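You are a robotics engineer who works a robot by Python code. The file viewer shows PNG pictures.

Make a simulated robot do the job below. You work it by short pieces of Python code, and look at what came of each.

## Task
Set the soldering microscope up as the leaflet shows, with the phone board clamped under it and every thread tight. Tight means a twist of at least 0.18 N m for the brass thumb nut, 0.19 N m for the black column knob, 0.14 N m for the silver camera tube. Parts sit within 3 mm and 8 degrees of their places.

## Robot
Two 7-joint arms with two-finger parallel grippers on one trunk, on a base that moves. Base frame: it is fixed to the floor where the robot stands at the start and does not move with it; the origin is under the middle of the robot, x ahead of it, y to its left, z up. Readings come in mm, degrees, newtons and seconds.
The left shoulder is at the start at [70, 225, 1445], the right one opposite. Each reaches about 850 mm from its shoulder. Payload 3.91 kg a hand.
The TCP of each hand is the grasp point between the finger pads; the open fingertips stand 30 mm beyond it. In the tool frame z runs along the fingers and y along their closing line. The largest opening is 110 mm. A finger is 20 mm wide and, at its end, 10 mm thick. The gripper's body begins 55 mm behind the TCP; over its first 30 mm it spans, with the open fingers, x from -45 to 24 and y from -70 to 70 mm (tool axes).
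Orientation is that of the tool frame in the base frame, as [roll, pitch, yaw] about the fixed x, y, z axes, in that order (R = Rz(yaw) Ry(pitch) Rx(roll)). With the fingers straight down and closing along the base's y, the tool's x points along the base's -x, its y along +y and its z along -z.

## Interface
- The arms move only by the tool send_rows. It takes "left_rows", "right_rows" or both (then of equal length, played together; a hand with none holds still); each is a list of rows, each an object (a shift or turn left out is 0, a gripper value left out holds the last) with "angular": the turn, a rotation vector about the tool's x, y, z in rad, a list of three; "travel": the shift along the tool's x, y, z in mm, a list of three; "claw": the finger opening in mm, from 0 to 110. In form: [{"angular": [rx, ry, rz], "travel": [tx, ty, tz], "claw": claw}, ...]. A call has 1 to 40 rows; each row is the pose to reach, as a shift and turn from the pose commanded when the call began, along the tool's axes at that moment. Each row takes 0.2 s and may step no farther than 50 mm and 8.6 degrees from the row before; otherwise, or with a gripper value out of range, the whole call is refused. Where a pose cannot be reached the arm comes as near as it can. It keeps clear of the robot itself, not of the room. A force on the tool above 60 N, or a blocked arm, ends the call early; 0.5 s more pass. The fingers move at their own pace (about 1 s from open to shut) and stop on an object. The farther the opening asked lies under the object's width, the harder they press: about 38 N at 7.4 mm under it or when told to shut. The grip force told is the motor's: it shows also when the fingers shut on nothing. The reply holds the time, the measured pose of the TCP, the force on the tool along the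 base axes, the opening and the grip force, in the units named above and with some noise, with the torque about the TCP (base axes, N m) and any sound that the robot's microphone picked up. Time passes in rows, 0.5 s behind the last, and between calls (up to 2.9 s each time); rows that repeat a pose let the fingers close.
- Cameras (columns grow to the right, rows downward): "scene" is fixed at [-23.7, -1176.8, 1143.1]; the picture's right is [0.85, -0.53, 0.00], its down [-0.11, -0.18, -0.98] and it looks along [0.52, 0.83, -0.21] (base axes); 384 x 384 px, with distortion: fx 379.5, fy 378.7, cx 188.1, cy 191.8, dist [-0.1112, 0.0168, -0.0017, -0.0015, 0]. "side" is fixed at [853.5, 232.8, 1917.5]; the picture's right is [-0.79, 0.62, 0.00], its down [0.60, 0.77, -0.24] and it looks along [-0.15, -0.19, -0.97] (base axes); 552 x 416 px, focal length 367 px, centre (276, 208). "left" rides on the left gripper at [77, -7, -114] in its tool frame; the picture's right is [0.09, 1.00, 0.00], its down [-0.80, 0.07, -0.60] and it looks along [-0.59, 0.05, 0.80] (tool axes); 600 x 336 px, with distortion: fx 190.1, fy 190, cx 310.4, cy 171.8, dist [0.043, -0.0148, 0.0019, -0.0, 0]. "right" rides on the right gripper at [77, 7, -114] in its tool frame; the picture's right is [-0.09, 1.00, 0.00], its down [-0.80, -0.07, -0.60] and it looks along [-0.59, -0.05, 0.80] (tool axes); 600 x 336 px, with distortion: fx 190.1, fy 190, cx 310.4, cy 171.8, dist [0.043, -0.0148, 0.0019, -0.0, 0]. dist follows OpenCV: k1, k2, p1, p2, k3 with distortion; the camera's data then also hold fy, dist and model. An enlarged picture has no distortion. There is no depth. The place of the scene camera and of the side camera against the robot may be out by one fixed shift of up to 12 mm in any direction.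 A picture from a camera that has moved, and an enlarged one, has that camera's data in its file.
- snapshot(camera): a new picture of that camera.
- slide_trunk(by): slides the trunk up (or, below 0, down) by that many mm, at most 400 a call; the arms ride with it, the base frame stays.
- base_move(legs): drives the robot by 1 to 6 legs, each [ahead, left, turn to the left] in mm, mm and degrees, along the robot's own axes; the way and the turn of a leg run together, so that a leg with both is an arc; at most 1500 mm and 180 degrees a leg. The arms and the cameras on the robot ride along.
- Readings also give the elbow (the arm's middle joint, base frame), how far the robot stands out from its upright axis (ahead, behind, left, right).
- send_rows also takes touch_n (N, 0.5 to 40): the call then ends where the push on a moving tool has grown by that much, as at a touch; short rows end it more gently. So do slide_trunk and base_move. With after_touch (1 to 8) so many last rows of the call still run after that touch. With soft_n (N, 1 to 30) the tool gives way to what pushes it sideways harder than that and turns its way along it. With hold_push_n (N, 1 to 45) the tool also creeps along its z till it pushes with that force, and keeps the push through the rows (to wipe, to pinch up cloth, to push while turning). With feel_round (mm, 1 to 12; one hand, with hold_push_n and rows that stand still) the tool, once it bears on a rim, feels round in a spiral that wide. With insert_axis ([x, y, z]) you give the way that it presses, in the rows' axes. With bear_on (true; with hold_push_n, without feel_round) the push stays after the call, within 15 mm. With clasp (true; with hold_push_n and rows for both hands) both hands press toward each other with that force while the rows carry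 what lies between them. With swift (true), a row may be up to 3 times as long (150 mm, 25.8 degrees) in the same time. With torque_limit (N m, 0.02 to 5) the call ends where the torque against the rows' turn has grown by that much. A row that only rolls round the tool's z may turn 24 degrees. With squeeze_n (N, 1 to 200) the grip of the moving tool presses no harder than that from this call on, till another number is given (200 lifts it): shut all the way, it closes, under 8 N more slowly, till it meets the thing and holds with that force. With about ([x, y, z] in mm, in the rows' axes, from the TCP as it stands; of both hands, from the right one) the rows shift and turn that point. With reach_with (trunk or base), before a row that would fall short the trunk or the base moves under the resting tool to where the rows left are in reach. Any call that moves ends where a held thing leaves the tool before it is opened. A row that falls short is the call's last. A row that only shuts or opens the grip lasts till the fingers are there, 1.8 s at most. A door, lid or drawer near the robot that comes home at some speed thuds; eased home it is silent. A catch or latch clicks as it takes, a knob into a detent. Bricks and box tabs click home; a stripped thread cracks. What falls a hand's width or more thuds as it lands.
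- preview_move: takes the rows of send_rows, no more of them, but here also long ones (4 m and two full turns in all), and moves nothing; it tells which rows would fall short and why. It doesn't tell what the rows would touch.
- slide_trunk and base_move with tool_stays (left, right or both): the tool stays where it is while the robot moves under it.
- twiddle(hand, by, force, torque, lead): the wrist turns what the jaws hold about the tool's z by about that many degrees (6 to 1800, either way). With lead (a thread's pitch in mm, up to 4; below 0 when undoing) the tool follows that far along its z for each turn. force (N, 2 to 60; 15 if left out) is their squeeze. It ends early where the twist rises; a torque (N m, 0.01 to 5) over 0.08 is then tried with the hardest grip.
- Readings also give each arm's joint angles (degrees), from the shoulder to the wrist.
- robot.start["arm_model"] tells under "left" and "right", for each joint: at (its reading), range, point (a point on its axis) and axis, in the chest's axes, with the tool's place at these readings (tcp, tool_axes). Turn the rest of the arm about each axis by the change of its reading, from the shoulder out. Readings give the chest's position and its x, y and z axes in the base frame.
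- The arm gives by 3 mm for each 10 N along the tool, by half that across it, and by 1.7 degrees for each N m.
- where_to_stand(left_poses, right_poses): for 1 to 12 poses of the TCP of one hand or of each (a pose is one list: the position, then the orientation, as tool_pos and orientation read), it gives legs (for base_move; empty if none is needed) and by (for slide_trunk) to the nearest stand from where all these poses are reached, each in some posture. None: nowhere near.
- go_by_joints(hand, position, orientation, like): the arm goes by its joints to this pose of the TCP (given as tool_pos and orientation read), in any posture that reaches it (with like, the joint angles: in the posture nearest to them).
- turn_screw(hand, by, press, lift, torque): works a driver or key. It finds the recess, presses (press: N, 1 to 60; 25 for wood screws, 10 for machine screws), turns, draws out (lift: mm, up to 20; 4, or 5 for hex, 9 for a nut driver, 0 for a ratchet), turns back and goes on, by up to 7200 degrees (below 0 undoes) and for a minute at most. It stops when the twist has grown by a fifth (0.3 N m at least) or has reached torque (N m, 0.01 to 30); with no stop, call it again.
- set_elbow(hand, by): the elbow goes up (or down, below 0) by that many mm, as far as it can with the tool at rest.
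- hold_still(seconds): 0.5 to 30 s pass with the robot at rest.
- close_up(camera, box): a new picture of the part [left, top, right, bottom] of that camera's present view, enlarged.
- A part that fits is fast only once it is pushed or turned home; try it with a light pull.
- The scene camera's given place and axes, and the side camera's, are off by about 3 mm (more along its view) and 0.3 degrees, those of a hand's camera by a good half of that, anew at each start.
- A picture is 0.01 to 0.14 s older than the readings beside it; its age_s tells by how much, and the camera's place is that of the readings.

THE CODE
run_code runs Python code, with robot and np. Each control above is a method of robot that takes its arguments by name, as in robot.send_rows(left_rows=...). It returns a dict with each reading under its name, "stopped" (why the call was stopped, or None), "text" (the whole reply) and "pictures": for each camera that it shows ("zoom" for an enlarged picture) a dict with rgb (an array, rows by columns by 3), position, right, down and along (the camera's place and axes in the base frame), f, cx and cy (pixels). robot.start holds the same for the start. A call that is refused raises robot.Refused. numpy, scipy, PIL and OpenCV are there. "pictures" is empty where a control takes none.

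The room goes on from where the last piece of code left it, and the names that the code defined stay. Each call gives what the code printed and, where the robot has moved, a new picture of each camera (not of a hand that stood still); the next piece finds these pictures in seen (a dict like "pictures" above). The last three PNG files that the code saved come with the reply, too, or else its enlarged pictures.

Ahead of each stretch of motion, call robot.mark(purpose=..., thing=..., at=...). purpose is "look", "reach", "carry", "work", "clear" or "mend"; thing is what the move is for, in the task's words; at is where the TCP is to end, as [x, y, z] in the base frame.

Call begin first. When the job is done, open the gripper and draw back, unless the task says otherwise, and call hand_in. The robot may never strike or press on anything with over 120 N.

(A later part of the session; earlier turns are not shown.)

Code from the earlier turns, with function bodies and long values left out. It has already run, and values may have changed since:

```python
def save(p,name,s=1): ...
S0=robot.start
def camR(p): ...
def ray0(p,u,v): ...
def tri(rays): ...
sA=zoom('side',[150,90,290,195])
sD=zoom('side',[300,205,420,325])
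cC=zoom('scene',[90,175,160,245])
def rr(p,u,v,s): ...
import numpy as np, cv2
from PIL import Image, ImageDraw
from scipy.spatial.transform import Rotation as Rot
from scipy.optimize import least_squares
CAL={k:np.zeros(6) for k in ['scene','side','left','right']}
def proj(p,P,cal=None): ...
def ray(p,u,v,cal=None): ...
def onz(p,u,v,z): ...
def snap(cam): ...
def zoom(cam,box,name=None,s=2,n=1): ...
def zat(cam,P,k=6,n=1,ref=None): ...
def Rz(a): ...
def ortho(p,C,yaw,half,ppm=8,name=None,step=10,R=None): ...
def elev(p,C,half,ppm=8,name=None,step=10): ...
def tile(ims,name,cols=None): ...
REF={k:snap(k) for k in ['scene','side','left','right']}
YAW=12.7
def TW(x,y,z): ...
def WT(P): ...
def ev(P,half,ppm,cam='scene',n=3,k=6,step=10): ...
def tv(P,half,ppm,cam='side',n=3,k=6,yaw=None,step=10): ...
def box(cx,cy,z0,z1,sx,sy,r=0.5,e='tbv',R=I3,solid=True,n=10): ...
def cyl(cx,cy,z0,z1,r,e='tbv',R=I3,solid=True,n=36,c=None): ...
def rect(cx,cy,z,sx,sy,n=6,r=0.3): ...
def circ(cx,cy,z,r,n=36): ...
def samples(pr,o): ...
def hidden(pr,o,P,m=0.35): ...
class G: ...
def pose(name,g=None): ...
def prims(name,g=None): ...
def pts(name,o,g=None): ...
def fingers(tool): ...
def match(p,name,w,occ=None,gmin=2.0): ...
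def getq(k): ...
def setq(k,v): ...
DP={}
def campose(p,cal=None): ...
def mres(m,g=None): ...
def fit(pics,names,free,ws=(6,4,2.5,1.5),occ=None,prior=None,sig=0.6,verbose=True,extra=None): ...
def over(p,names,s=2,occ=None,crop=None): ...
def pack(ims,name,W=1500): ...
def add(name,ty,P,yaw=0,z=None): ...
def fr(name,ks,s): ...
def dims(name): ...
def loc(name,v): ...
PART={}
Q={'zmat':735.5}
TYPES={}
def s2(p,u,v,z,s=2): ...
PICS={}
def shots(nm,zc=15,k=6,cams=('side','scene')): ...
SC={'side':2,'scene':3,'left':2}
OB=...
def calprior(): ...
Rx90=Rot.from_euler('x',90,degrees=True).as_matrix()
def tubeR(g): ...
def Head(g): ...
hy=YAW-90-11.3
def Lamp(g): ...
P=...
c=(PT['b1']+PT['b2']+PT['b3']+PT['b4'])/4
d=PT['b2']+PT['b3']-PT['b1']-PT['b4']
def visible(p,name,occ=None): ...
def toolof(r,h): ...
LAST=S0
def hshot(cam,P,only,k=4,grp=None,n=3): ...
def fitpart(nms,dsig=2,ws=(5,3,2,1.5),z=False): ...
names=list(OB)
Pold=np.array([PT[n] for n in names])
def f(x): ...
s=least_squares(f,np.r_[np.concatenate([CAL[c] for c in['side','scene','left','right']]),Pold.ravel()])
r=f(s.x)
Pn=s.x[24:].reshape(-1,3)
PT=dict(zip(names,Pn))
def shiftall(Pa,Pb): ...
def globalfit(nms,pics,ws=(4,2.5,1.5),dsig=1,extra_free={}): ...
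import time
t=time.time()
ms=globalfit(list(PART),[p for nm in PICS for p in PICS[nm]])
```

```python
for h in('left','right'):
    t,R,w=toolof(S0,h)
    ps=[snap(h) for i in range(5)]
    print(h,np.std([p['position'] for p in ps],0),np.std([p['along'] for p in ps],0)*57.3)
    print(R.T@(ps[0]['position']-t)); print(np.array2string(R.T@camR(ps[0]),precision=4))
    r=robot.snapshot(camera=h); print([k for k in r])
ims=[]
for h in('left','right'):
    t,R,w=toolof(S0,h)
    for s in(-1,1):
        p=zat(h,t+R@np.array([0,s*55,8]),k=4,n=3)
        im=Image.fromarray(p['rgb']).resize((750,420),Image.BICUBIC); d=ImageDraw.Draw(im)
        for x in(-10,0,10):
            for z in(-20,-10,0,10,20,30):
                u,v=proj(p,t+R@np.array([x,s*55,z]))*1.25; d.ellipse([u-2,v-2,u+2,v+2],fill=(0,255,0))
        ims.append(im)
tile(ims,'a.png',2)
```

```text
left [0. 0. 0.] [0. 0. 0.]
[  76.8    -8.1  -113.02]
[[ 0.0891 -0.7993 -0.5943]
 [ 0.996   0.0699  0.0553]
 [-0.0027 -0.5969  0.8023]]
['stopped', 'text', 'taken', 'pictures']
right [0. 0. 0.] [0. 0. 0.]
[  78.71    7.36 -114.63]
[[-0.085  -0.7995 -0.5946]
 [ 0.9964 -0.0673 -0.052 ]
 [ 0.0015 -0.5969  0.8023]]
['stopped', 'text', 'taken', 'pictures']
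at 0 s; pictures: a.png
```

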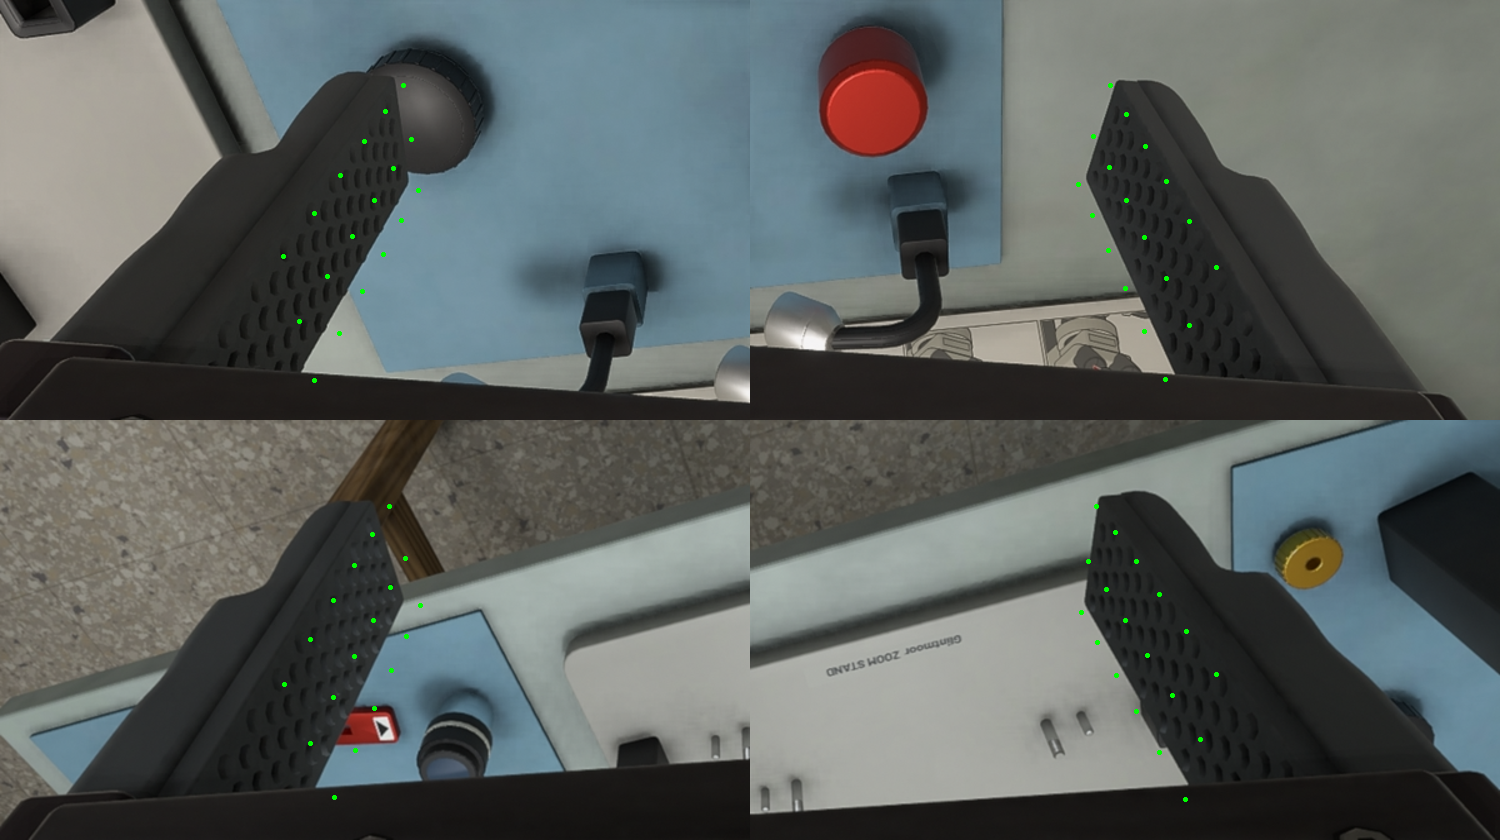

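```python
# head refit with a wider barrel
t,R=pose('head'); c=t+R@[2.4,0,0]; Q['head.x'],Q['head.y']=c[:2]
for k in('px','ex','x3','x2'): Q['Head.'+k]-=2.4
Q['Head.r1']=32.6;Q['Head.x2']=2;Q['Head.l2']=68;Q['Head.w2']=64
PICS['head']=[dict(zat(c,loc('head',[0,0,70]),k=5.5,n=3,ref=REF[c]),only=['head']) for c in('side','scene')]
fitpart(['head'],dsig=1.5,ws=(3,2,1.5))
pack([over(p,['head'],2.5,crop=15) for p in PICS['head']],'a.png')
# leaflet, flattened
p=zoom('scene',[120,138,200,206],n=4); 
q=zoom('scene',[115,130,205,220])
src=np.float32([[236,69],[722,110],[521,634],[53,514]])/2
srcp=np.float32([proj(p,sum(a*b for a,b in zip(ray(q,u,v),(1,1500)))) for u,v in src])
H=cv2.getPerspectiveTransform(srcp,np.float32([[0,0],[1500,0],[1500,1100],[0,1100]]))
save(cv2.warpPerspective(p['rgb'],H,(1500,1100),flags=cv2.INTER_CUBIC),'b.png')
O=np.array([Q['base.x'],Q['base.y'],0]);YAW=Q['base.yaw']
for nm in PART: print(nm,WT(pose(nm)[0]),round(Q[nm+'.yaw']-YAW,1))
AM=S0['arm_model']
def fk(h,q):
    m=AM[h]; R=np.eye(3); t=np.zeros(3); pp=[]
    for i in range(7):
        a=np.array(m['axis'][i]);p=np.array(m['point'][i]); pp.append(R@p+t)
        Ri=Rot.from_rotvec(a/np.linalg.norm(a)*np.radians(q[i]-m['at'][i])).as_matrix(); t=t+R@(p-Ri@p); R=R@Ri
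    return R@np.array(m['tcp'])+t,R@np.array(m['tool_axes']).T,pp
def DOWN(yaw,tilt=0):
    "tool down; yaw about the table frame (0: camera toward the robot); tilt leans the hand toward the robot"
    return Rz(YAW)@Rot.from_euler('y',-tilt,degrees=True).as_matrix()@Rz(yaw)@np.diag([-1.,1,-1])
def ik(h,P,R,q0=None):
    m=AM[h];lo,hi=np.array(m['range']).T;q0=np.array(m['at']) if q0 is None else q0
    def f(q):
        t,Rt,_=fk(h,q); return np.r_[t-P,Rot.from_matrix(Rt@R.T).as_rotvec()*300,(q-q0)*.01,.5*((q-(lo+hi)/2)/((hi-lo)/2))**6]
    s=least_squares(f,np.clip(q0,lo+1,hi-1),bounds=(lo,hi)); return s.x,np.linalg.norm(s.fun[:6])
K=dict(right=[(32,-338,755,83),(0,0,770,90),(-62,-285,755,76),(326,-436,755,96),(0,68,785,-90),(159,-225,758,0),(259,-37,960,0),(125,0,965,0),(283,-327,765,4),(69,0,1000,0),(281,-143,835,-100),(0,0,1040,0),(-55,-396,780,0),(123,-413,760,0)],
 left=[(17,381,760,-99),(-56,198,758,0),(164,414,785,-90),(0,-128,830,90),(-48,258,850,13),(125,0,1100,0),(96,397,770,0),(17,0,1090,0),(-54,355,760,0)])
for st in[(-330,-30,1250),(-300,-40,1280),(-280,-50,1300)]:
    print(st)
    for h in K:
        out=[]
        for x,y,z,yw in K[h]:
            q,e=ik(h,np.array([x-st[0],y-st[1],z-st[2]]),Rz(-YAW)@DOWN(yw)); out.append('%d/%d/%d%s'%(q[3],q[5],q[6],'' if e<1 else '!%d'%e))
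        print('  ',h,' '.join(out))
```

```text
head.x=913.35(0.06) head.y=-95.22(0.31) head.yaw=-88.51(0.12) Head.tilt=26.06(0.80) Head.h1=49.45(0.32) Head.r1=32.66(0.23) Head.x2=0.58(0.45) Head.h2=79.14(0.26) Head.l2=68.53(0.77) Head.w2=62.69(0.80) Head.x3=-7.73(0.57) Head.h3=99.48(0.30) Head.l3=68.05(0.97) Head.w3=95.84(0.25) Head.px=13.35(0.33) Head.h4=112.30(0.13) Head.pr=16.94(0.09) Head.pi=13.24(0.11) Head.ex=-44.04(0.35) Head.ey=28.87(0.09) Head.ez=129.12(0.22) Head.er=18.19(0.09) Head.ei=15.32(0.16)
  res: side/head:240,0.21 scene/head:268,0.34
eye1 [ -48.26 -217.53  723.52] -12.2
eye2 [ -54.64 -395.66  723.52] -12.2
tube [ 106.13 -345.68  723.52] -12.2
cupR [ 122.83 -412.8   723.52] -12.2
cupL [-54.5  355.4  723.52] -12.2
nutR [ 159.25 -224.68  723.52] -12.2
nutL [-55.54 198.15 723.52] -12.2
cam [ 96.14 397.4  723.52] -12.2
knob [ 68.62 237.16 723.52] -12.2
holder [  32.37 -337.69  723.52] -7.0
clamp1 [ -61.73 -285.4   723.52] -14.2
clamp2 [ 326.49 -436.    723.52] 5.7
sleeve [-48.37 257.63 723.52] 13.3
base [  0.     0.   737.36] 0.0
col [259.27 -37.03 722.43] 0.7
colst [259.31 -36.75 723.52] -0.3
arm [ 338.78 -323.01  723.52] 3.9
head [ 280.98 -146.66  723.52] -100.8
lst1 [164.08 298.88 723.52] -0.5
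lamp1 [163.92 298.35 747.8 ] -90.8
lst2 [164.14 415.59 723.52] 2.2
lamp2 [163.87 413.54 747.98] -90.7
board [ 17.44 381.21 732.69] -9.0
(-330, -30, 1250)
   right 102/-92/-61 95/-95/-21 117/-86/-47 7/-64/-112!23 84/-97/106 83/-91/9 65/-109/20 95/-114/33!26 44/-81/0 109/-114/37!62 53/-92/85 125/-114/44!95 118/-93/-30 84/-92/-10
   left 95/-94/-88 120/-86/-1 65/-91/-70 91/-105/110 132/-102/-5 108/-114/26!121 87/-94/-22 135/-114/34!130 112/-90/-30
(-300, -40, 1280)
   right 100/-84/-44 93/-90/-15 113/-71/-8 7/-62/-112!11 81/-91/102 84/-87/11 71/-108/22 98/-114/36!13 49/-80/1 111/-114/41!45 58/-91/85 126/-114/48!76 116/-86/-22 86/-88/-7
   left 92/-86/-79 118/-79/-4 65/-85/-68 92/-101/107 131/-95/-12 117/-114/27!110 86/-89/-23 140/-114/36!109 109/-85/-28
(-280, -50, 1300)
   right 97/-55/4 90/-86/-11 112/-63/0 7/-60/-112!4 77/-86/100 84/-84/13 74/-107/23 99/-114/39!2 52/-79/3 111/-114/44!33 60/-89/85 125/-114/52!63 114/-81/-7 87/-85/-4
   left 88/-76/-67 115/-74/-5 64/-80/-66 93/-98/103 129/-90/-19 122/-114/27!100 85/-86/-24 143/-114/36!93 106/-81/-24
at 0 s; pictures: a.png, b.png
```

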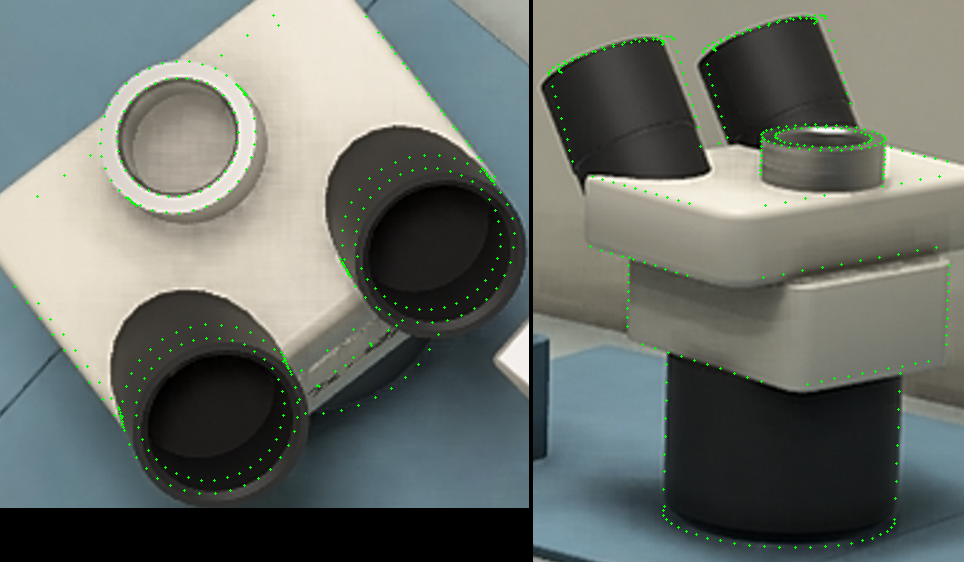

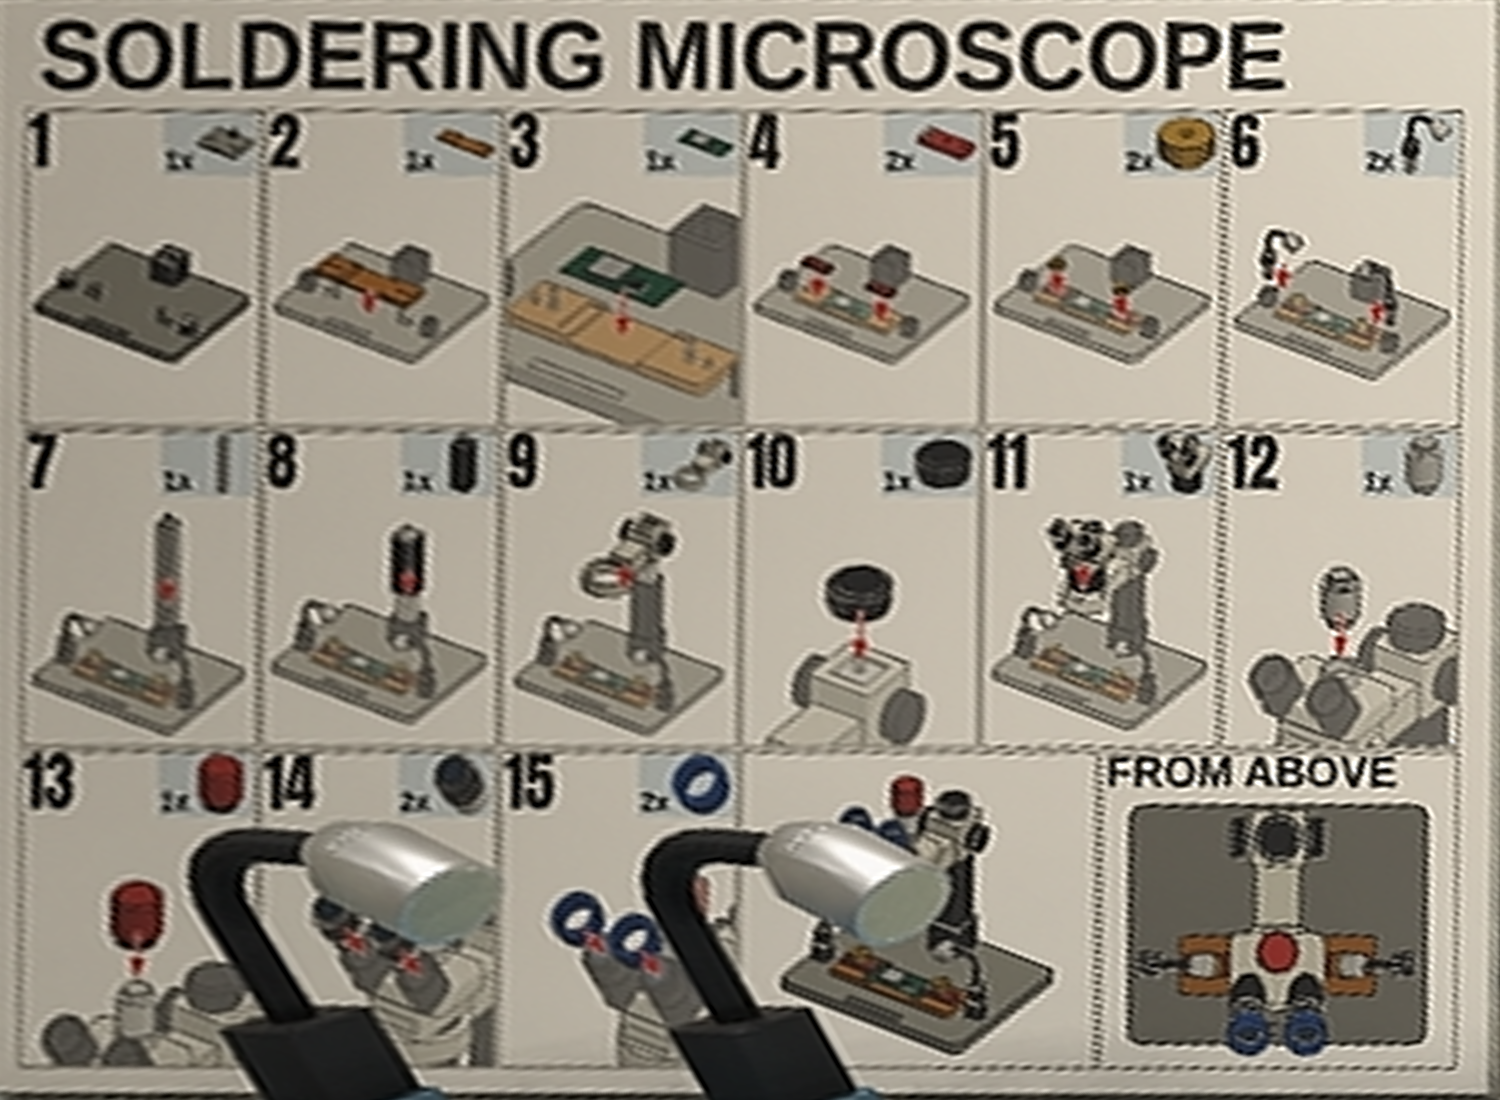

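```python
p=zoom('side',[300,0,552,215],n=2)
a=ortho(p,[0,0,240],0,(330,330),1.1,None,50)
tile([a,Image.fromarray(zoom('scene',[0,150,350,384],n=2)['rgb']).resize((726,726),Image.BICUBIC)],'a.png')
p=zoom('side',[400,100,552,330],n=2); p2=zoom('scene',[0,130,110,240],n=2)
tile([Image.fromarray(p['rgb']).resize((828,624)),Image.fromarray(p2['rgb']).resize((624,624))],'b.png')
poses={h:[list(TW(x,y,z))+list(Rot.from_matrix(DOWN(yw)).as_euler('xyz',degrees=True)) for x,y,z,yw in K[h] if z<900] for h in K}
print(robot.where_to_stand(left_poses=poses['left'],right_poses=poses['right']))
```

```text
{'stopped': None, 'text': 'legs: [[525.0, -75.0, 0.0], [0.0, 0.0, 15.0]]\nby: -100.0', 'legs': [[525.0, -75.0, 0.0], [0.0, 0.0, 15.0]], 'by': -100.0, 'pictures': {}}
at 0 s; pictures: scene, side, a.png, b.png
```

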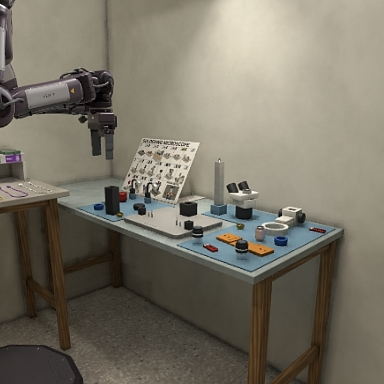

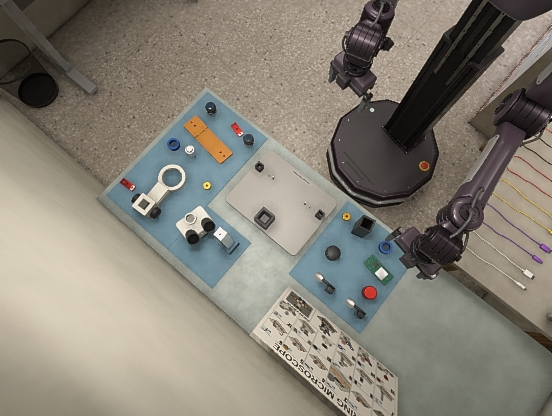

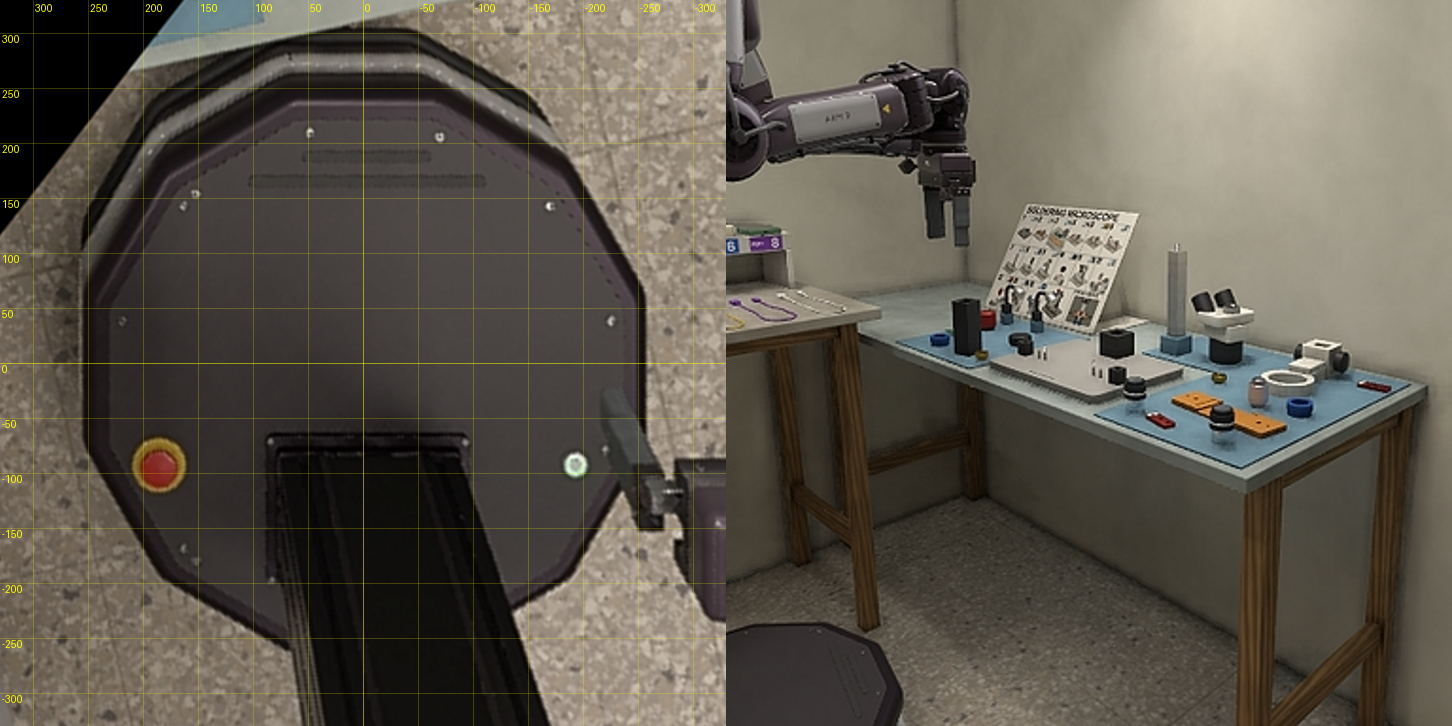

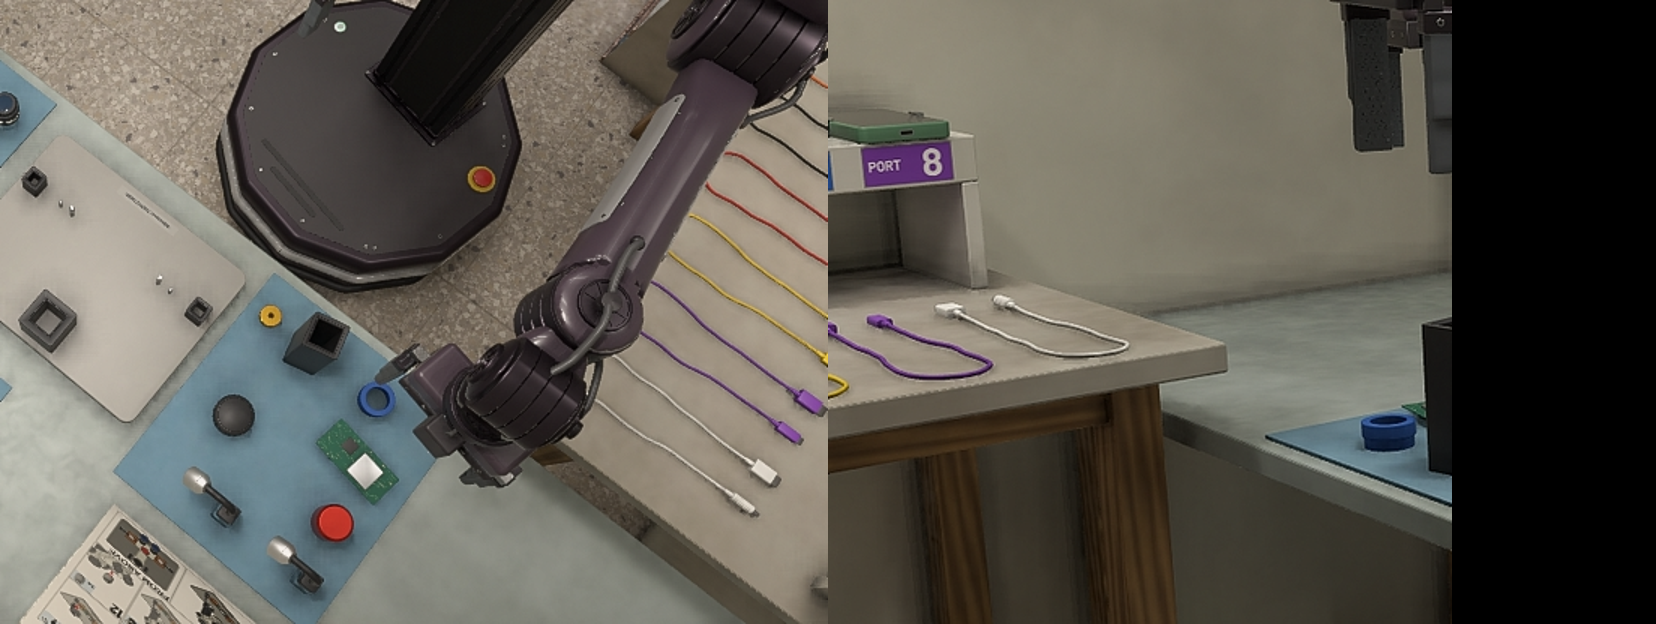

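```python
K2=dict(right=[('clamp2',326,-436,755,96,0),('clL',0,68,785,-90,0),('col',259,-37,965,0,0),('colP',125,0,985,0,0),('arm',283,-327,765,4,0),('armP',69,0,1015,0,0),('head',281,-147,835,-100,0),('headP',0,0,1045,0,0),('tubeP',13,0,1030,0,0),('eyeP',-70,-29,1050,0,25),('eyePL',-70,29,1050,0,25),('eye1',-48,-217,780,0,0),('cupR',123,-413,760,0,0)],
 left=[('sleeve',-48,258,850,13,0),('slP',125,0,1105,0,0),('knobP',125,0,1010,0,0),('cam',96,397,770,0,0),('camP',13,0,1085,0,0),('cupP',-75,29,1060,0,25),('cupL',-54,355,760,0,0)])
for st in[(-265,-60,1290),(-265,-60,1370),(-265,-60,1445),(-340,-40,1445),(-420,-20,1445),(-420,-20,1360)]:
    print(st)
    for h in K2:
        out=[]
        for n,x,y,z,yw,tl in K2[h]:
            q,e=ik(h,np.array([x-st[0],y-st[1],z-st[2]]),Rz(-YAW)@DOWN(yw,tl)); out.append('%s:%d/%d%s'%(n,q[3],q[5],'' if e<1 else '!%d'%e))
        print('  ',h,' '.join(out))
```

```text
(-265, -60, 1290)
   right clamp2:23/-65 clL:79/-89 col:78/-110 colP:102/-114!23 arm:60/-82 armP:114/-114!50 head:65/-92 headP:127/-114!73 tubeP:124/-114!63 eyeP:143/-114!47 eyePL:131/-114!55 eye1:121/-79 cupR:92/-86
   left sleeve:132/-91 slP:128/-114!112 knobP:120/-114!49 cam:88/-88 camP:143/-114!95 cupP:143/-114!93 cupL:108/-82
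(-265, -60, 1370)
   right clamp2:7/-52!27 clL:63/-70 col:70/-99 colP:95/-108 arm:36/-65 armP:107/-114 head:50/-77 headP:119/-114!20 tubeP:116/-114!10 eyeP:133/-114!1 eyePL:123/-114!7 eye1:105/-69 cupR:75/-72
   left sleeve:118/-79 slP:122/-114!59 knobP:112/-114 cam:71/-74 camP:139/-114!41 cupP:143/-114!32 cupL:92/-69
(-265, -60, 1445)
   right clamp2:6/-44!72 clL:43/-56 col:58/-87 colP:86/-96 arm:7/-45!25 armP:99/-102 head:23/-59 headP:111/-107 tubeP:108/-105 eyeP:125/-103 eyePL:115/-105 eye1:88/-58 cupR:53/-56
   left sleeve:103/-68 slP:114/-114!9 knobP:104/-101 cam:49/-59 camP:130/-112 cupP:141/-94 cupL:73/-56
(-340, -40, 1445)
   right clamp2:6/-43!126 clL:34/-56 col:29/-76 colP:74/-94 arm:6/-45!76 armP:90/-101 head:7/-52!40 headP:104/-107 tubeP:101/-104 eyeP:124/-96 eyePL:115/-99 eye1:81/-62 cupR:24/-50
   left sleeve:96/-73 slP:98/-114 knobP:88/-100 cam:30/-54 camP:117/-114 cupP:135/-89 cupL:68/-59
(-420, -20, 1445)
   right clamp2:6/-42!185 clL:12/-50!6 col:7/-64!42 colP:55/-88 arm:6/-44!133 armP:76/-98 head:6/-51!95 headP:94/-105 tubeP:90/-103 eyeP:119/-90 eyePL:111/-93 eye1:69/-63 cupR:6/-45!42
   left sleeve:86/-75 slP:76/-108 knobP:65/-94 cam:7/-46!26 camP:100/-112 cupP:125/-89 cupL:57/-59
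(-420, -20, 1360)
   right clamp2:6/-49!141 clL:49/-72 col:7/-73!15 colP:68/-101 arm:6/-52!87 armP:85/-110 head:6/-59!56 headP:101/-114!16 tubeP:98/-114!4 eyeP:128/-104 eyePL:119/-106 eye1:89/-78 cupR:25/-61
   left sleeve:102/-89 slP:80/-114!22 knobP:76/-107 cam:40/-69 camP:107/-114!45 cupP:135/-103 cupL:80/-75
at 0 s; pictures: none, as the robot has not moved
```

```python
lib3=r'''
from scipy.spatial.transform import Slerp
MOUNT={'left':[],'right':[]}
def note_mount(r):
    for h in('left','right'):
        p=snap(h); t,R,w=toolof(r,h); MOUNT[h].append(np.r_[R.T@(p['position']-t),Rot.from_matrix(R.T@camR(p)).as_rotvec()])
def tool(h):
    "tool pose from the hand camera's (noise-free) place and the mean mount"
    m=np.mean(MOUNT[h],0); p=snap(h); R=camR(p)@Rot.from_rotvec(m[3:]).as_matrix().T
    return np.array(p['position'])-R@m[:3],R
def ypr(R):
    M=Rz(YAW).T@R@np.diag([-1.,1,-1]); return np.round([np.degrees(np.arctan2(M[1,0]-M[0,1],M[0,0]+M[1,1])),np.degrees(np.arcsin(M[0,2])),np.degrees(np.arcsin(M[1,2]))],2)
LOG=[]
def rep(r,hs=('left','right'),quiet=False):
    global LAST
    LAST=r; note_mount(r); LOG.append({k:v for k,v in r.items() if k!='pictures'})
    if quiet: return r
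    ex=[l for l in r['text'].split('\n') if l.split(':')[0] not in r and not l.startswith('at ')]
    print('t=%.1f stopped=%s'%(r['time'],r['stopped']),' | '.join(ex),{k:v for k,v in r.items() if k not in S0})
    for h in hs:
        t,R=tool(h); print('  ',h,'T',WT(t),'ypr',ypr(R),'F',Rz(YAW).T@np.array(r[h+'_force']),'M',Rz(YAW).T@np.array(r[h+'_torque']),'w',r[h+'_grip_width'],r[h+'_gripper_force'],'q',np.round(r[h+'_joint angles']).astype(int))
    return r
def plan(h,wps,v=42,w=7.5,blend=30,vend=None,start=None):
    t0,R0=start or tool(h); P=[t0]+[np.array(a[0],float) for a in wps]; Rs=[R0]
    for a in wps: Rs.append(Rs[-1] if a[1] is None else a[1])
    n=len(P); u=np.linspace(0,n-1,200*(n-1)+1); P=np.array(P)
    X=np.stack([np.interp(u,range(n),P[:,k]) for k in range(3)],1); L=np.linalg.norm(np.diff(P,axis=0),axis=1)
    for i in range(1,n-1):
        b=min(blend,L[i-1]*.48,L[i]*.48)
        if b<.5: continue
        ua,ub=i-b/L[i-1],i+b/L[i]; m=(u>ua)&(u<ub); s=np.where(u[m]<i,.5*(u[m]-ua)/(i-ua),.5+.5*(u[m]-i)/(ub-i))[:,None]
        A=P[i]+(P[i-1]-P[i])*b/L[i-1];B=P[i]+(P[i+1]-P[i])*b/L[i]; X[m]=(1-s)**2*A+2*s*(1-s)*P[i]+s*s*B
    RR=Slerp(range(n),Rot.from_matrix(Rs))(u)
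    c=np.maximum(np.linalg.norm(np.diff(X,axis=0),axis=1)/v,np.degrees((RR[1:]*RR[:-1].inv()).magnitude())/w)+1e-7; C=np.r_[0,np.cumsum(c)]; T=C[-1]
    up=[.3,.65];dn=[.7,.42,.2] if vend is None else vend
    k=max(0,int(np.ceil(T-sum(up)-sum(dn)))); st=np.array(up+[1]*k+dn)
    if T<1.2: st=np.array([.4,.5,.3]) if T>.15 else np.array([.6,.4])
    ss=np.cumsum(st)/st.sum()*T; uu=np.interp(ss,C,u); uu=np.minimum(uu,n-1)
    return [(np.array([np.interp(x,u,X[:,k]) for k in range(3)]),Slerp(range(n),Rot.from_matrix(Rs))(x).as_matrix(),x) for x in uu],(t0,R0)
def torows(path,st,claw=None,claw_at=0):
    t0,R0=st; rows=[]
    for P,R,x in path:
        d=dict(travel=[round(float(a),3) for a in R0.T@(P-t0)],angular=[round(float(a),5) for a in Rot.from_matrix(R0.T@R).as_rotvec()])
        if claw is not None and x>=claw_at: d['claw']=float(claw)
        rows.append(d)
    return rows
def sdf(pr,P):
    q=(P-pr['c'])@pr['R']
    d=abs(q)-pr['h'] if pr['t']=='box' else np.c_[np.hypot(q[:,0],q[:,1])-pr['r'],abs(q[:,2])-pr['h']]
    return np.linalg.norm(np.maximum(d,0),axis=1)+np.minimum(d.max(1),0)
def gridpts(x,y,z,d=8):
    a=[np.linspace(l,h_,max(2,int((h_-l)/d)+1)) for l,h_ in(x,y,z)]; return np.array(np.meshgrid(*a)).reshape(3,-1).T
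def handpts(w):
    f=np.vstack([gridpts((-10,10),(w/2,w/2+11),(5,30),5),gridpts((-12,12),(w/2,w/2+19),(-55,5))])
    return np.vstack([f,f*[1,-1,1],gridpts((-45,24),(-70,70),(-85,-55),12),gridpts((-50,50),(-75,75),(-200,-85),25),gridpts((40,100),(-30,30),(-140,-95),15)])
HELD={'left':None,'right':None}
def clear(h,path,w,skip=()):
    H=handpts(w); hd=HELD[h]; best={}
    if hd:
        t,R=pose(hd[0]); hp=np.vstack([samples(dict(pr,e='tbv'),t+[1e3,0,0])[0] for pr in prims(hd[0]) if pr['solid']]); hp=((hp-t)@R)@hd[2].T+hd[1]
    sol={nm:[pr for pr in prims(nm) if pr['solid']] for nm in PART if nm not in skip and nm not in[a[0] for a in HELD.values() if a]}
    for P,R,x in path:
        for tag,L in [('',H)]+([('*',hp)] if hd else []):
            X=P+L@R.T; XT=(X-O)@Rz(YAW)
            ds={nm:min(sdf(pr,X).min() for pr in sol[nm]) for nm in sol if np.linalg.norm(pose(nm)[0][:2]-P[:2])<330}
            ds['mat']=X[:,2].min()-Q['zmat']; ds['wall']=425-XT[:,0].max()
            m=(XT[:,1]>180)&(XT[:,2]<1000)
            if m.any(): ds['leaflet']=(.9*(238-XT[m,0])+.42*(XT[m,2]-722)).min()
            for k,d in ds.items(): best[tag+k]=min(best.get(tag+k,1e9),d)
    return ' '.join('%s:%.0f'%(k,d) for k,d in sorted(best.items(),key=lambda a:a[1])[:6])
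def go(h,wps,claw=None,claw_at=0,dry=False,skip=(),pre=(),post=0,v=42,w=7.5,blend=30,vend=None,other=None,**kw):
    path,st=plan(h,wps,v,w,blend,vend); rows=list(pre)+torows(path,st,claw,claw_at); rows+=[rows[-1]]*post; a={h+'_rows':rows}; hs=[h]
    if dry: print(h,len(rows),'rows; clear',clear(h,path,LAST[h+'_grip_width'] if claw is None else claw,skip))
    if other:
        h2='left' if h=='right' else 'right'; p2,s2=plan(h2,other['wps'],other.get('v',42),w,blend); r2=list(other.get('pre',[]))+torows(p2,s2,other.get('claw'),other.get('claw_at',0))
        if dry: print(h2,len(r2),'rows; clear',clear(h2,p2,other.get('claw') or LAST[h2+'_grip_width'],other.get('skip',())))
        n=max(len(rows),len(r2)); a={h+'_rows':rows+[rows[-1]]*(n-len(rows)),h2+'_rows':r2+[r2[-1]]*(n-len(r2))}; hs.append(h2)
    if dry: print('  ',robot.preview_move(**a)['text'].replace('\n',' | ')); return
    return rep(robot.send_rows(**a,**kw),hs)
def mark(purpose,thing,at): robot.mark(purpose=purpose,thing=thing,at=[round(float(a),1) for a in at])
'''
exec(lib3)
note_mount(S0)
tgt=TW(-275,-55,0); leg=Rz(-YAW/2)@(tgt-np.array([.3,-1,0])); print(tgt,leg)
mark('reach','orange board holder',TW(32,-338,800))
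r=rep(robot.base_move(legs=[[float(leg[0]),float(leg[1]),float(YAW-.1)]],tool_stays='left')); print(r['robot x, y, heading'],r['chest position'])
if r['stopped'] is None:
    r=rep(robot.slide_trunk(by=-150,tool_stays='left')); print(r['robot x, y, heading'],r['chest position'])
print(np.array(MOUNT['left']));print(np.array(MOUNT['right']))
```

```text
[ 350.58 -123.58    0.  ] [ 335.21 -159.25    0.  ]
t=1.9 stopped=None  {'cut short': 'leg 1'}
   left T [ -3.57 377.79 972.33] ypr [-12.34   0.2    0.29] F [-0.54 -0.6   0.2 ] M [ 0.01 -0.    0.03] w 110.4 0.1 q [ 11   3  20  84  -6 -95 -16]
   right T [-201.35  -35.26 1024.09] ypr [-10.54   0.2    0.03] F [ 0.33 -0.38  0.1 ] M [-0.01  0.01  0.04] w 109.6 0.0 q [  -8    4  -27  113    1 -104   26]
[52.9, -21.4, 1.7] [53.1, -19.8, 1444.6]
t=2.5 stopped=None  {'left hand out of reach, approached as far as the arm can': 'row 1'}
   left T [ -1.9  376.88 972.28] ypr [-12.37   0.12   0.17] F [-0.16 -0.27  0.  ] M [0.02 0.03 0.02] w 110.4 0.0 q [ 11   3  20  84  -6 -95 -16]
   right T [-200.73  -35.96 1024.21] ypr [-10.52   0.13   0.13] F [-0.44 -0.62 -0.9 ] M [-0.01  0.01  0.  ] w 109.6 0.0 q [  -8    4  -26  113    1 -104   26]
[52.9, -21.3, 1.7] [54.0, -20.9, 1443.7]
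[[  76.8    -8.1  -113.02   -0.52   -0.47    1.43]
 [  75.79   -5.53 -114.28   -0.51   -0.47    1.43]
 [  76.89   -8.43 -114.67   -0.51   -0.47    1.43]]
[[  78.71    7.36 -114.63   -0.48   -0.53    1.59]
 [  76.83    6.31 -114.09   -0.48   -0.52    1.6 ]
 [  76.54    6.   -115.59   -0.48   -0.53    1.6 ]]
at 2 s; pictures: scene, right, side
```

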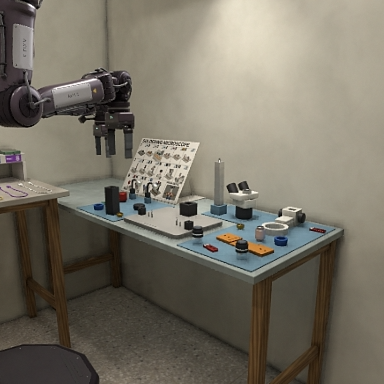

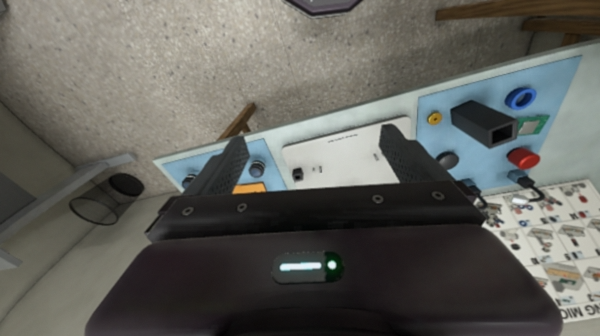

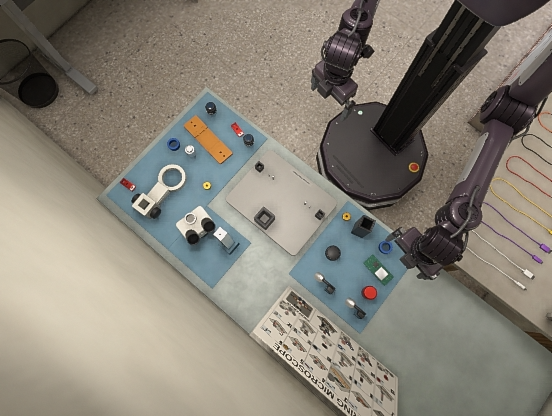

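```python
for l in LOG: print(l['text'],'\n')
for h in('left','right'):
    for i in range(2):
        p=snap(h); print(h,p['position'],np.array2string(p['along'],precision=4))
print(robot.preview_move(left_rows=[dict(travel=[0,0,-50])])['text'])
print(robot.preview_move(left_rows=[dict(travel=[50,0,0])])['text'])
print(robot.preview_move(left_rows=[dict(travel=[0,0,0])])['text'])
```

```text
time: 1.9
left_tool_pos: [523.8, 355.9, 971.9]
left_orientation: [-179.8, 0.0, 179.9]
left_force: [-0.4, -0.7, 0.2]
left_torque: [0.01, 0.0, 0.03]
left_grip_width: 110.4
left_gripper_force: 0.1
left_joint angles: [10.6, 3.2, 19.9, 83.6, -6.3, -94.8, -15.7]
left_elbow: [187.8, 231.2, 1155.0]
right_tool_pos: [417.6, -88.3, 1024.5]
right_orientation: [-179.8, -0.1, -178.2]
right_force: [0.4, -0.3, 0.1]
right_torque: [-0.01, 0.01, 0.04]
right_grip_width: 109.6
right_gripper_force: 0.0
right_joint angles: [-7.7, 4.2, -26.6, 113.0, 0.9, -104.2, 26.0]
right_elbow: [107.5, -258.9, 1147.9]
trunk travel left (down, up): [-940.0, 0.0]
robot x, y, heading: [52.9, -21.4, 1.7]
stands out: [532.0, 265.0, 435.0, 303.0]
chest position: [53.1, -19.8, 1444.6]
chest axes: [[0.9995, 0.0317, -0.0022], [-0.0317, 0.9995, -0.0012], [0.0022, 0.0013, 1.0]]
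cut short: leg 1 

time: 2.5
left_tool_pos: [526.4, 357.5, 971.7]
left_orientation: [-179.8, 0.0, 179.9]
left_force: [-0.1, -0.3, 0.0]
left_torque: [0.01, 0.03, 0.02]
left_grip_width: 110.4
left_gripper_force: 0.0
left_joint angles: [10.7, 3.2, 19.8, 83.6, -6.3, -94.8, -15.7]
left_elbow: [186.2, 230.7, 1157.8]
left hand out of reach, approached as far as the arm can: row 1
right_tool_pos: [418.3, -88.7, 1023.4]
right_orientation: [-179.8, -0.1, -178.2]
right_force: [-0.3, -0.7, -0.9]
right_torque: [-0.01, 0.01, 0.0]
right_grip_width: 109.6
right_gripper_force: 0.0
right_joint angles: [-7.7, 4.2, -26.5, 113.0, 0.9, -104.2, 26.0]
right_elbow: [107.5, -258.9, 1147.9]
trunk travel left (down, up): [-940.0, 0.0]
robot x, y, heading: [52.9, -21.3, 1.7]
stands out: [533.0, 265.0, 435.0, 303.0]
chest position: [54.0, -20.9, 1443.7]
chest axes: [[0.9995, 0.0316, -0.0028], [-0.0316, 0.9995, -0.0009], [0.0027, 0.001, 1.0]] 

left [ 449.5  349.6 1086.4] [ 0.5909  0.0495 -0.8052]
left [ 449.5  349.6 1086.4] [ 0.5909  0.0495 -0.8052]
right [ 341.8  -84.7 1139.1] [ 0.5931 -0.0353 -0.8043]
right [ 341.8  -84.7 1139.1] [ 0.5931 -0.0353 -0.8043]
every row is in reach
every row is in reach
every row is in reach
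at 2 s; pictures: scene, side
```

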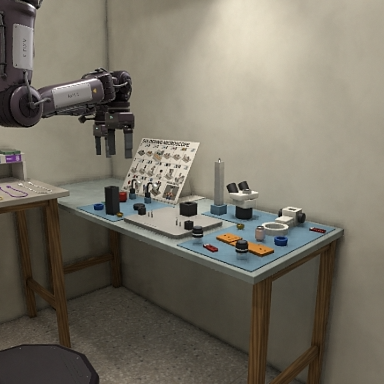

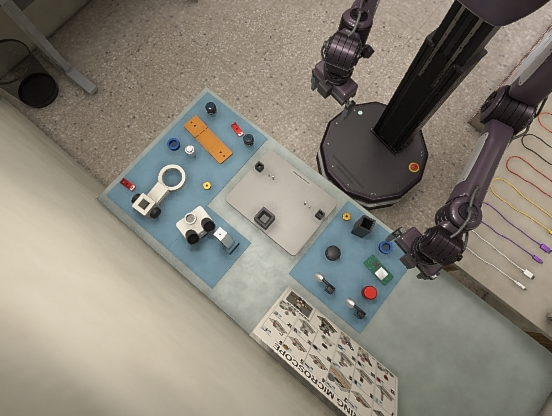

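```python
x,y,hd=LAST['robot x, y, heading']; leg=Rz(-(YAW+hd)/2)@(tgt-np.array([x,y,0]))
mark('reach','orange board holder',TW(92,-132,1023))
r=rep(robot.base_move(legs=[[float(leg[0]),float(leg[1]),float(YAW-hd)]])); print(r['robot x, y, heading'],r['chest position'],WT(r['chest position']))
print(np.array(MOUNT['left']));print(np.array(MOUNT['right']))
```

```text
t=5.5 stopped=None  {}
   left T [211.4  310.15 971.79] ypr [-1.84  0.13  0.14] F [ 0.2  -0.04  0.2 ] M [ 0.01 -0.    0.  ] w 110.4 0.1 q [ 11   3  20  84  -6 -95 -16]
   right T [  90.15 -132.23 1023.28] ypr [0.04 0.12 0.14] F [ 0.13 -0.34  0.1 ] M [-0.02  0.04 -0.02] w 109.6 0.0 q [  -8    4  -27  113    1 -104   26]
[349.5, -125.8, 12.5] [353.4, -121.5, 1445.6] [-271.81  -53.56 1445.6 ]
[[  76.8    -8.1  -113.02   -0.52   -0.47    1.43]
 [  75.79   -5.53 -114.28   -0.51   -0.47    1.43]
 [  76.89   -8.43 -114.67   -0.51   -0.47    1.43]
 [  77.19   -5.7  -113.72   -0.51   -0.47    1.43]]
[[  78.71    7.36 -114.63   -0.48   -0.53    1.59]
 [  76.83    6.31 -114.09   -0.48   -0.52    1.6 ]
 [  76.54    6.   -115.59   -0.48   -0.53    1.6 ]
 [  78.29    8.06 -115.56   -0.48   -0.53    1.6 ]]
at 5 s; pictures: scene, right, left, side
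```

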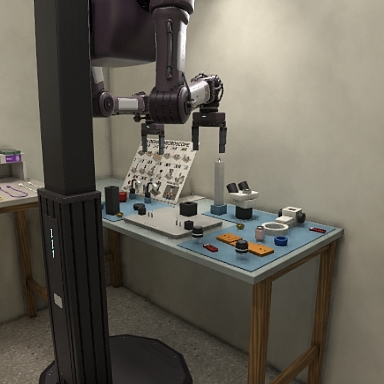

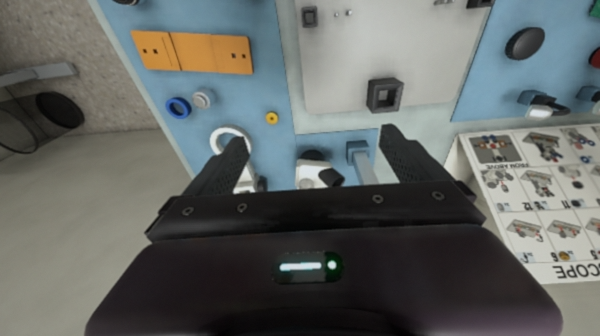

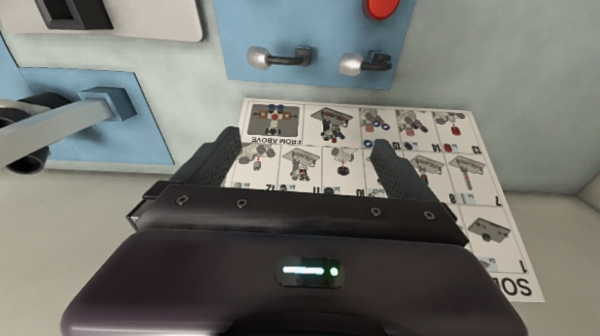

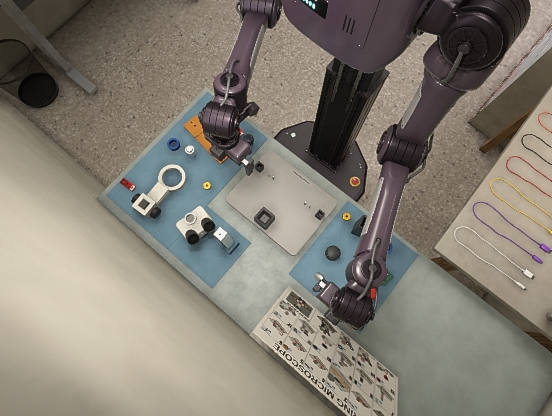

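```python
p=zoom('left',[300,95,490,160],n=3); save(np.rot90(p['rgb'],2).copy(),'a.png',2.5)
HP=[]   # hand-camera pictures of resting parts
def hshots(cam,items,k=4,n=2):
    grp='%s%d'%(cam[0],len(LOG)); out=[]; ref=snap(cam)
    for it in items:
        nm,v=(it,None) if isinstance(it,str) else it
        P=loc(nm,v) if v is not None else np.mean([pr['c'] for pr in prims(nm)],0)
        u,vv=proj(ref,P)
        if not(0<u<600 and 0<vv<300): print('out of view',nm); continue
        out.append(hshot(cam,P,[nm],k=k,grp=grp,n=n))
    return out
new=hshots('right',['holder','cupR','tube','nutR','knob',('base',[0,-100,10]),('base',[125,0,20]),'colst','head','lst1'])+hshots('left',['lst1','lamp1','lst2','lamp2','cam','colst',('base',[125,0,20]),('col',[0,0,120])])
HP+=new
def dpfree(pics,st=.6,sr=.06): return {'#%s.%d'%(p['grp'],i):(st if i<3 else sr) for p in pics if p.get('grp') for i in range(6)}
for c in('right','left'):
    ps=[p for p in new if p['cam']==c]; fit(ps,list(PART),dpfree(ps,3,.3),ws=(8,5,3,1.5)); print(DP[ps[0]['grp']])
pack([over(p,p['only'],1,crop=10) for p in new],'b.png')
```

```text
out of view cam

  res: right/holder:165,0.12 right/cupR:123,0.22 right/tube:109,0.87 right/nutR:83,0.29 right/knob:80,0.39 right/base:159,0.78 right/base:116,0.56 right/colst:68,0.40 right/head:66,0.62 right/lst1:54,0.21
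[ 0.31  0.08  0.79 -0.03  0.21 -0.07]

  res: left/lst1:71,0.74 left/lamp1:66,0.56 left/lst2:35,0.85 left/lamp2:60,0.84 left/colst:68,0.48 left/base:87,0.56 left/col:13,0.93
[-0.8  -1.37 -1.4  -0.25  0.22 -0.04]
at 5 s; pictures: a.png, b.png
```

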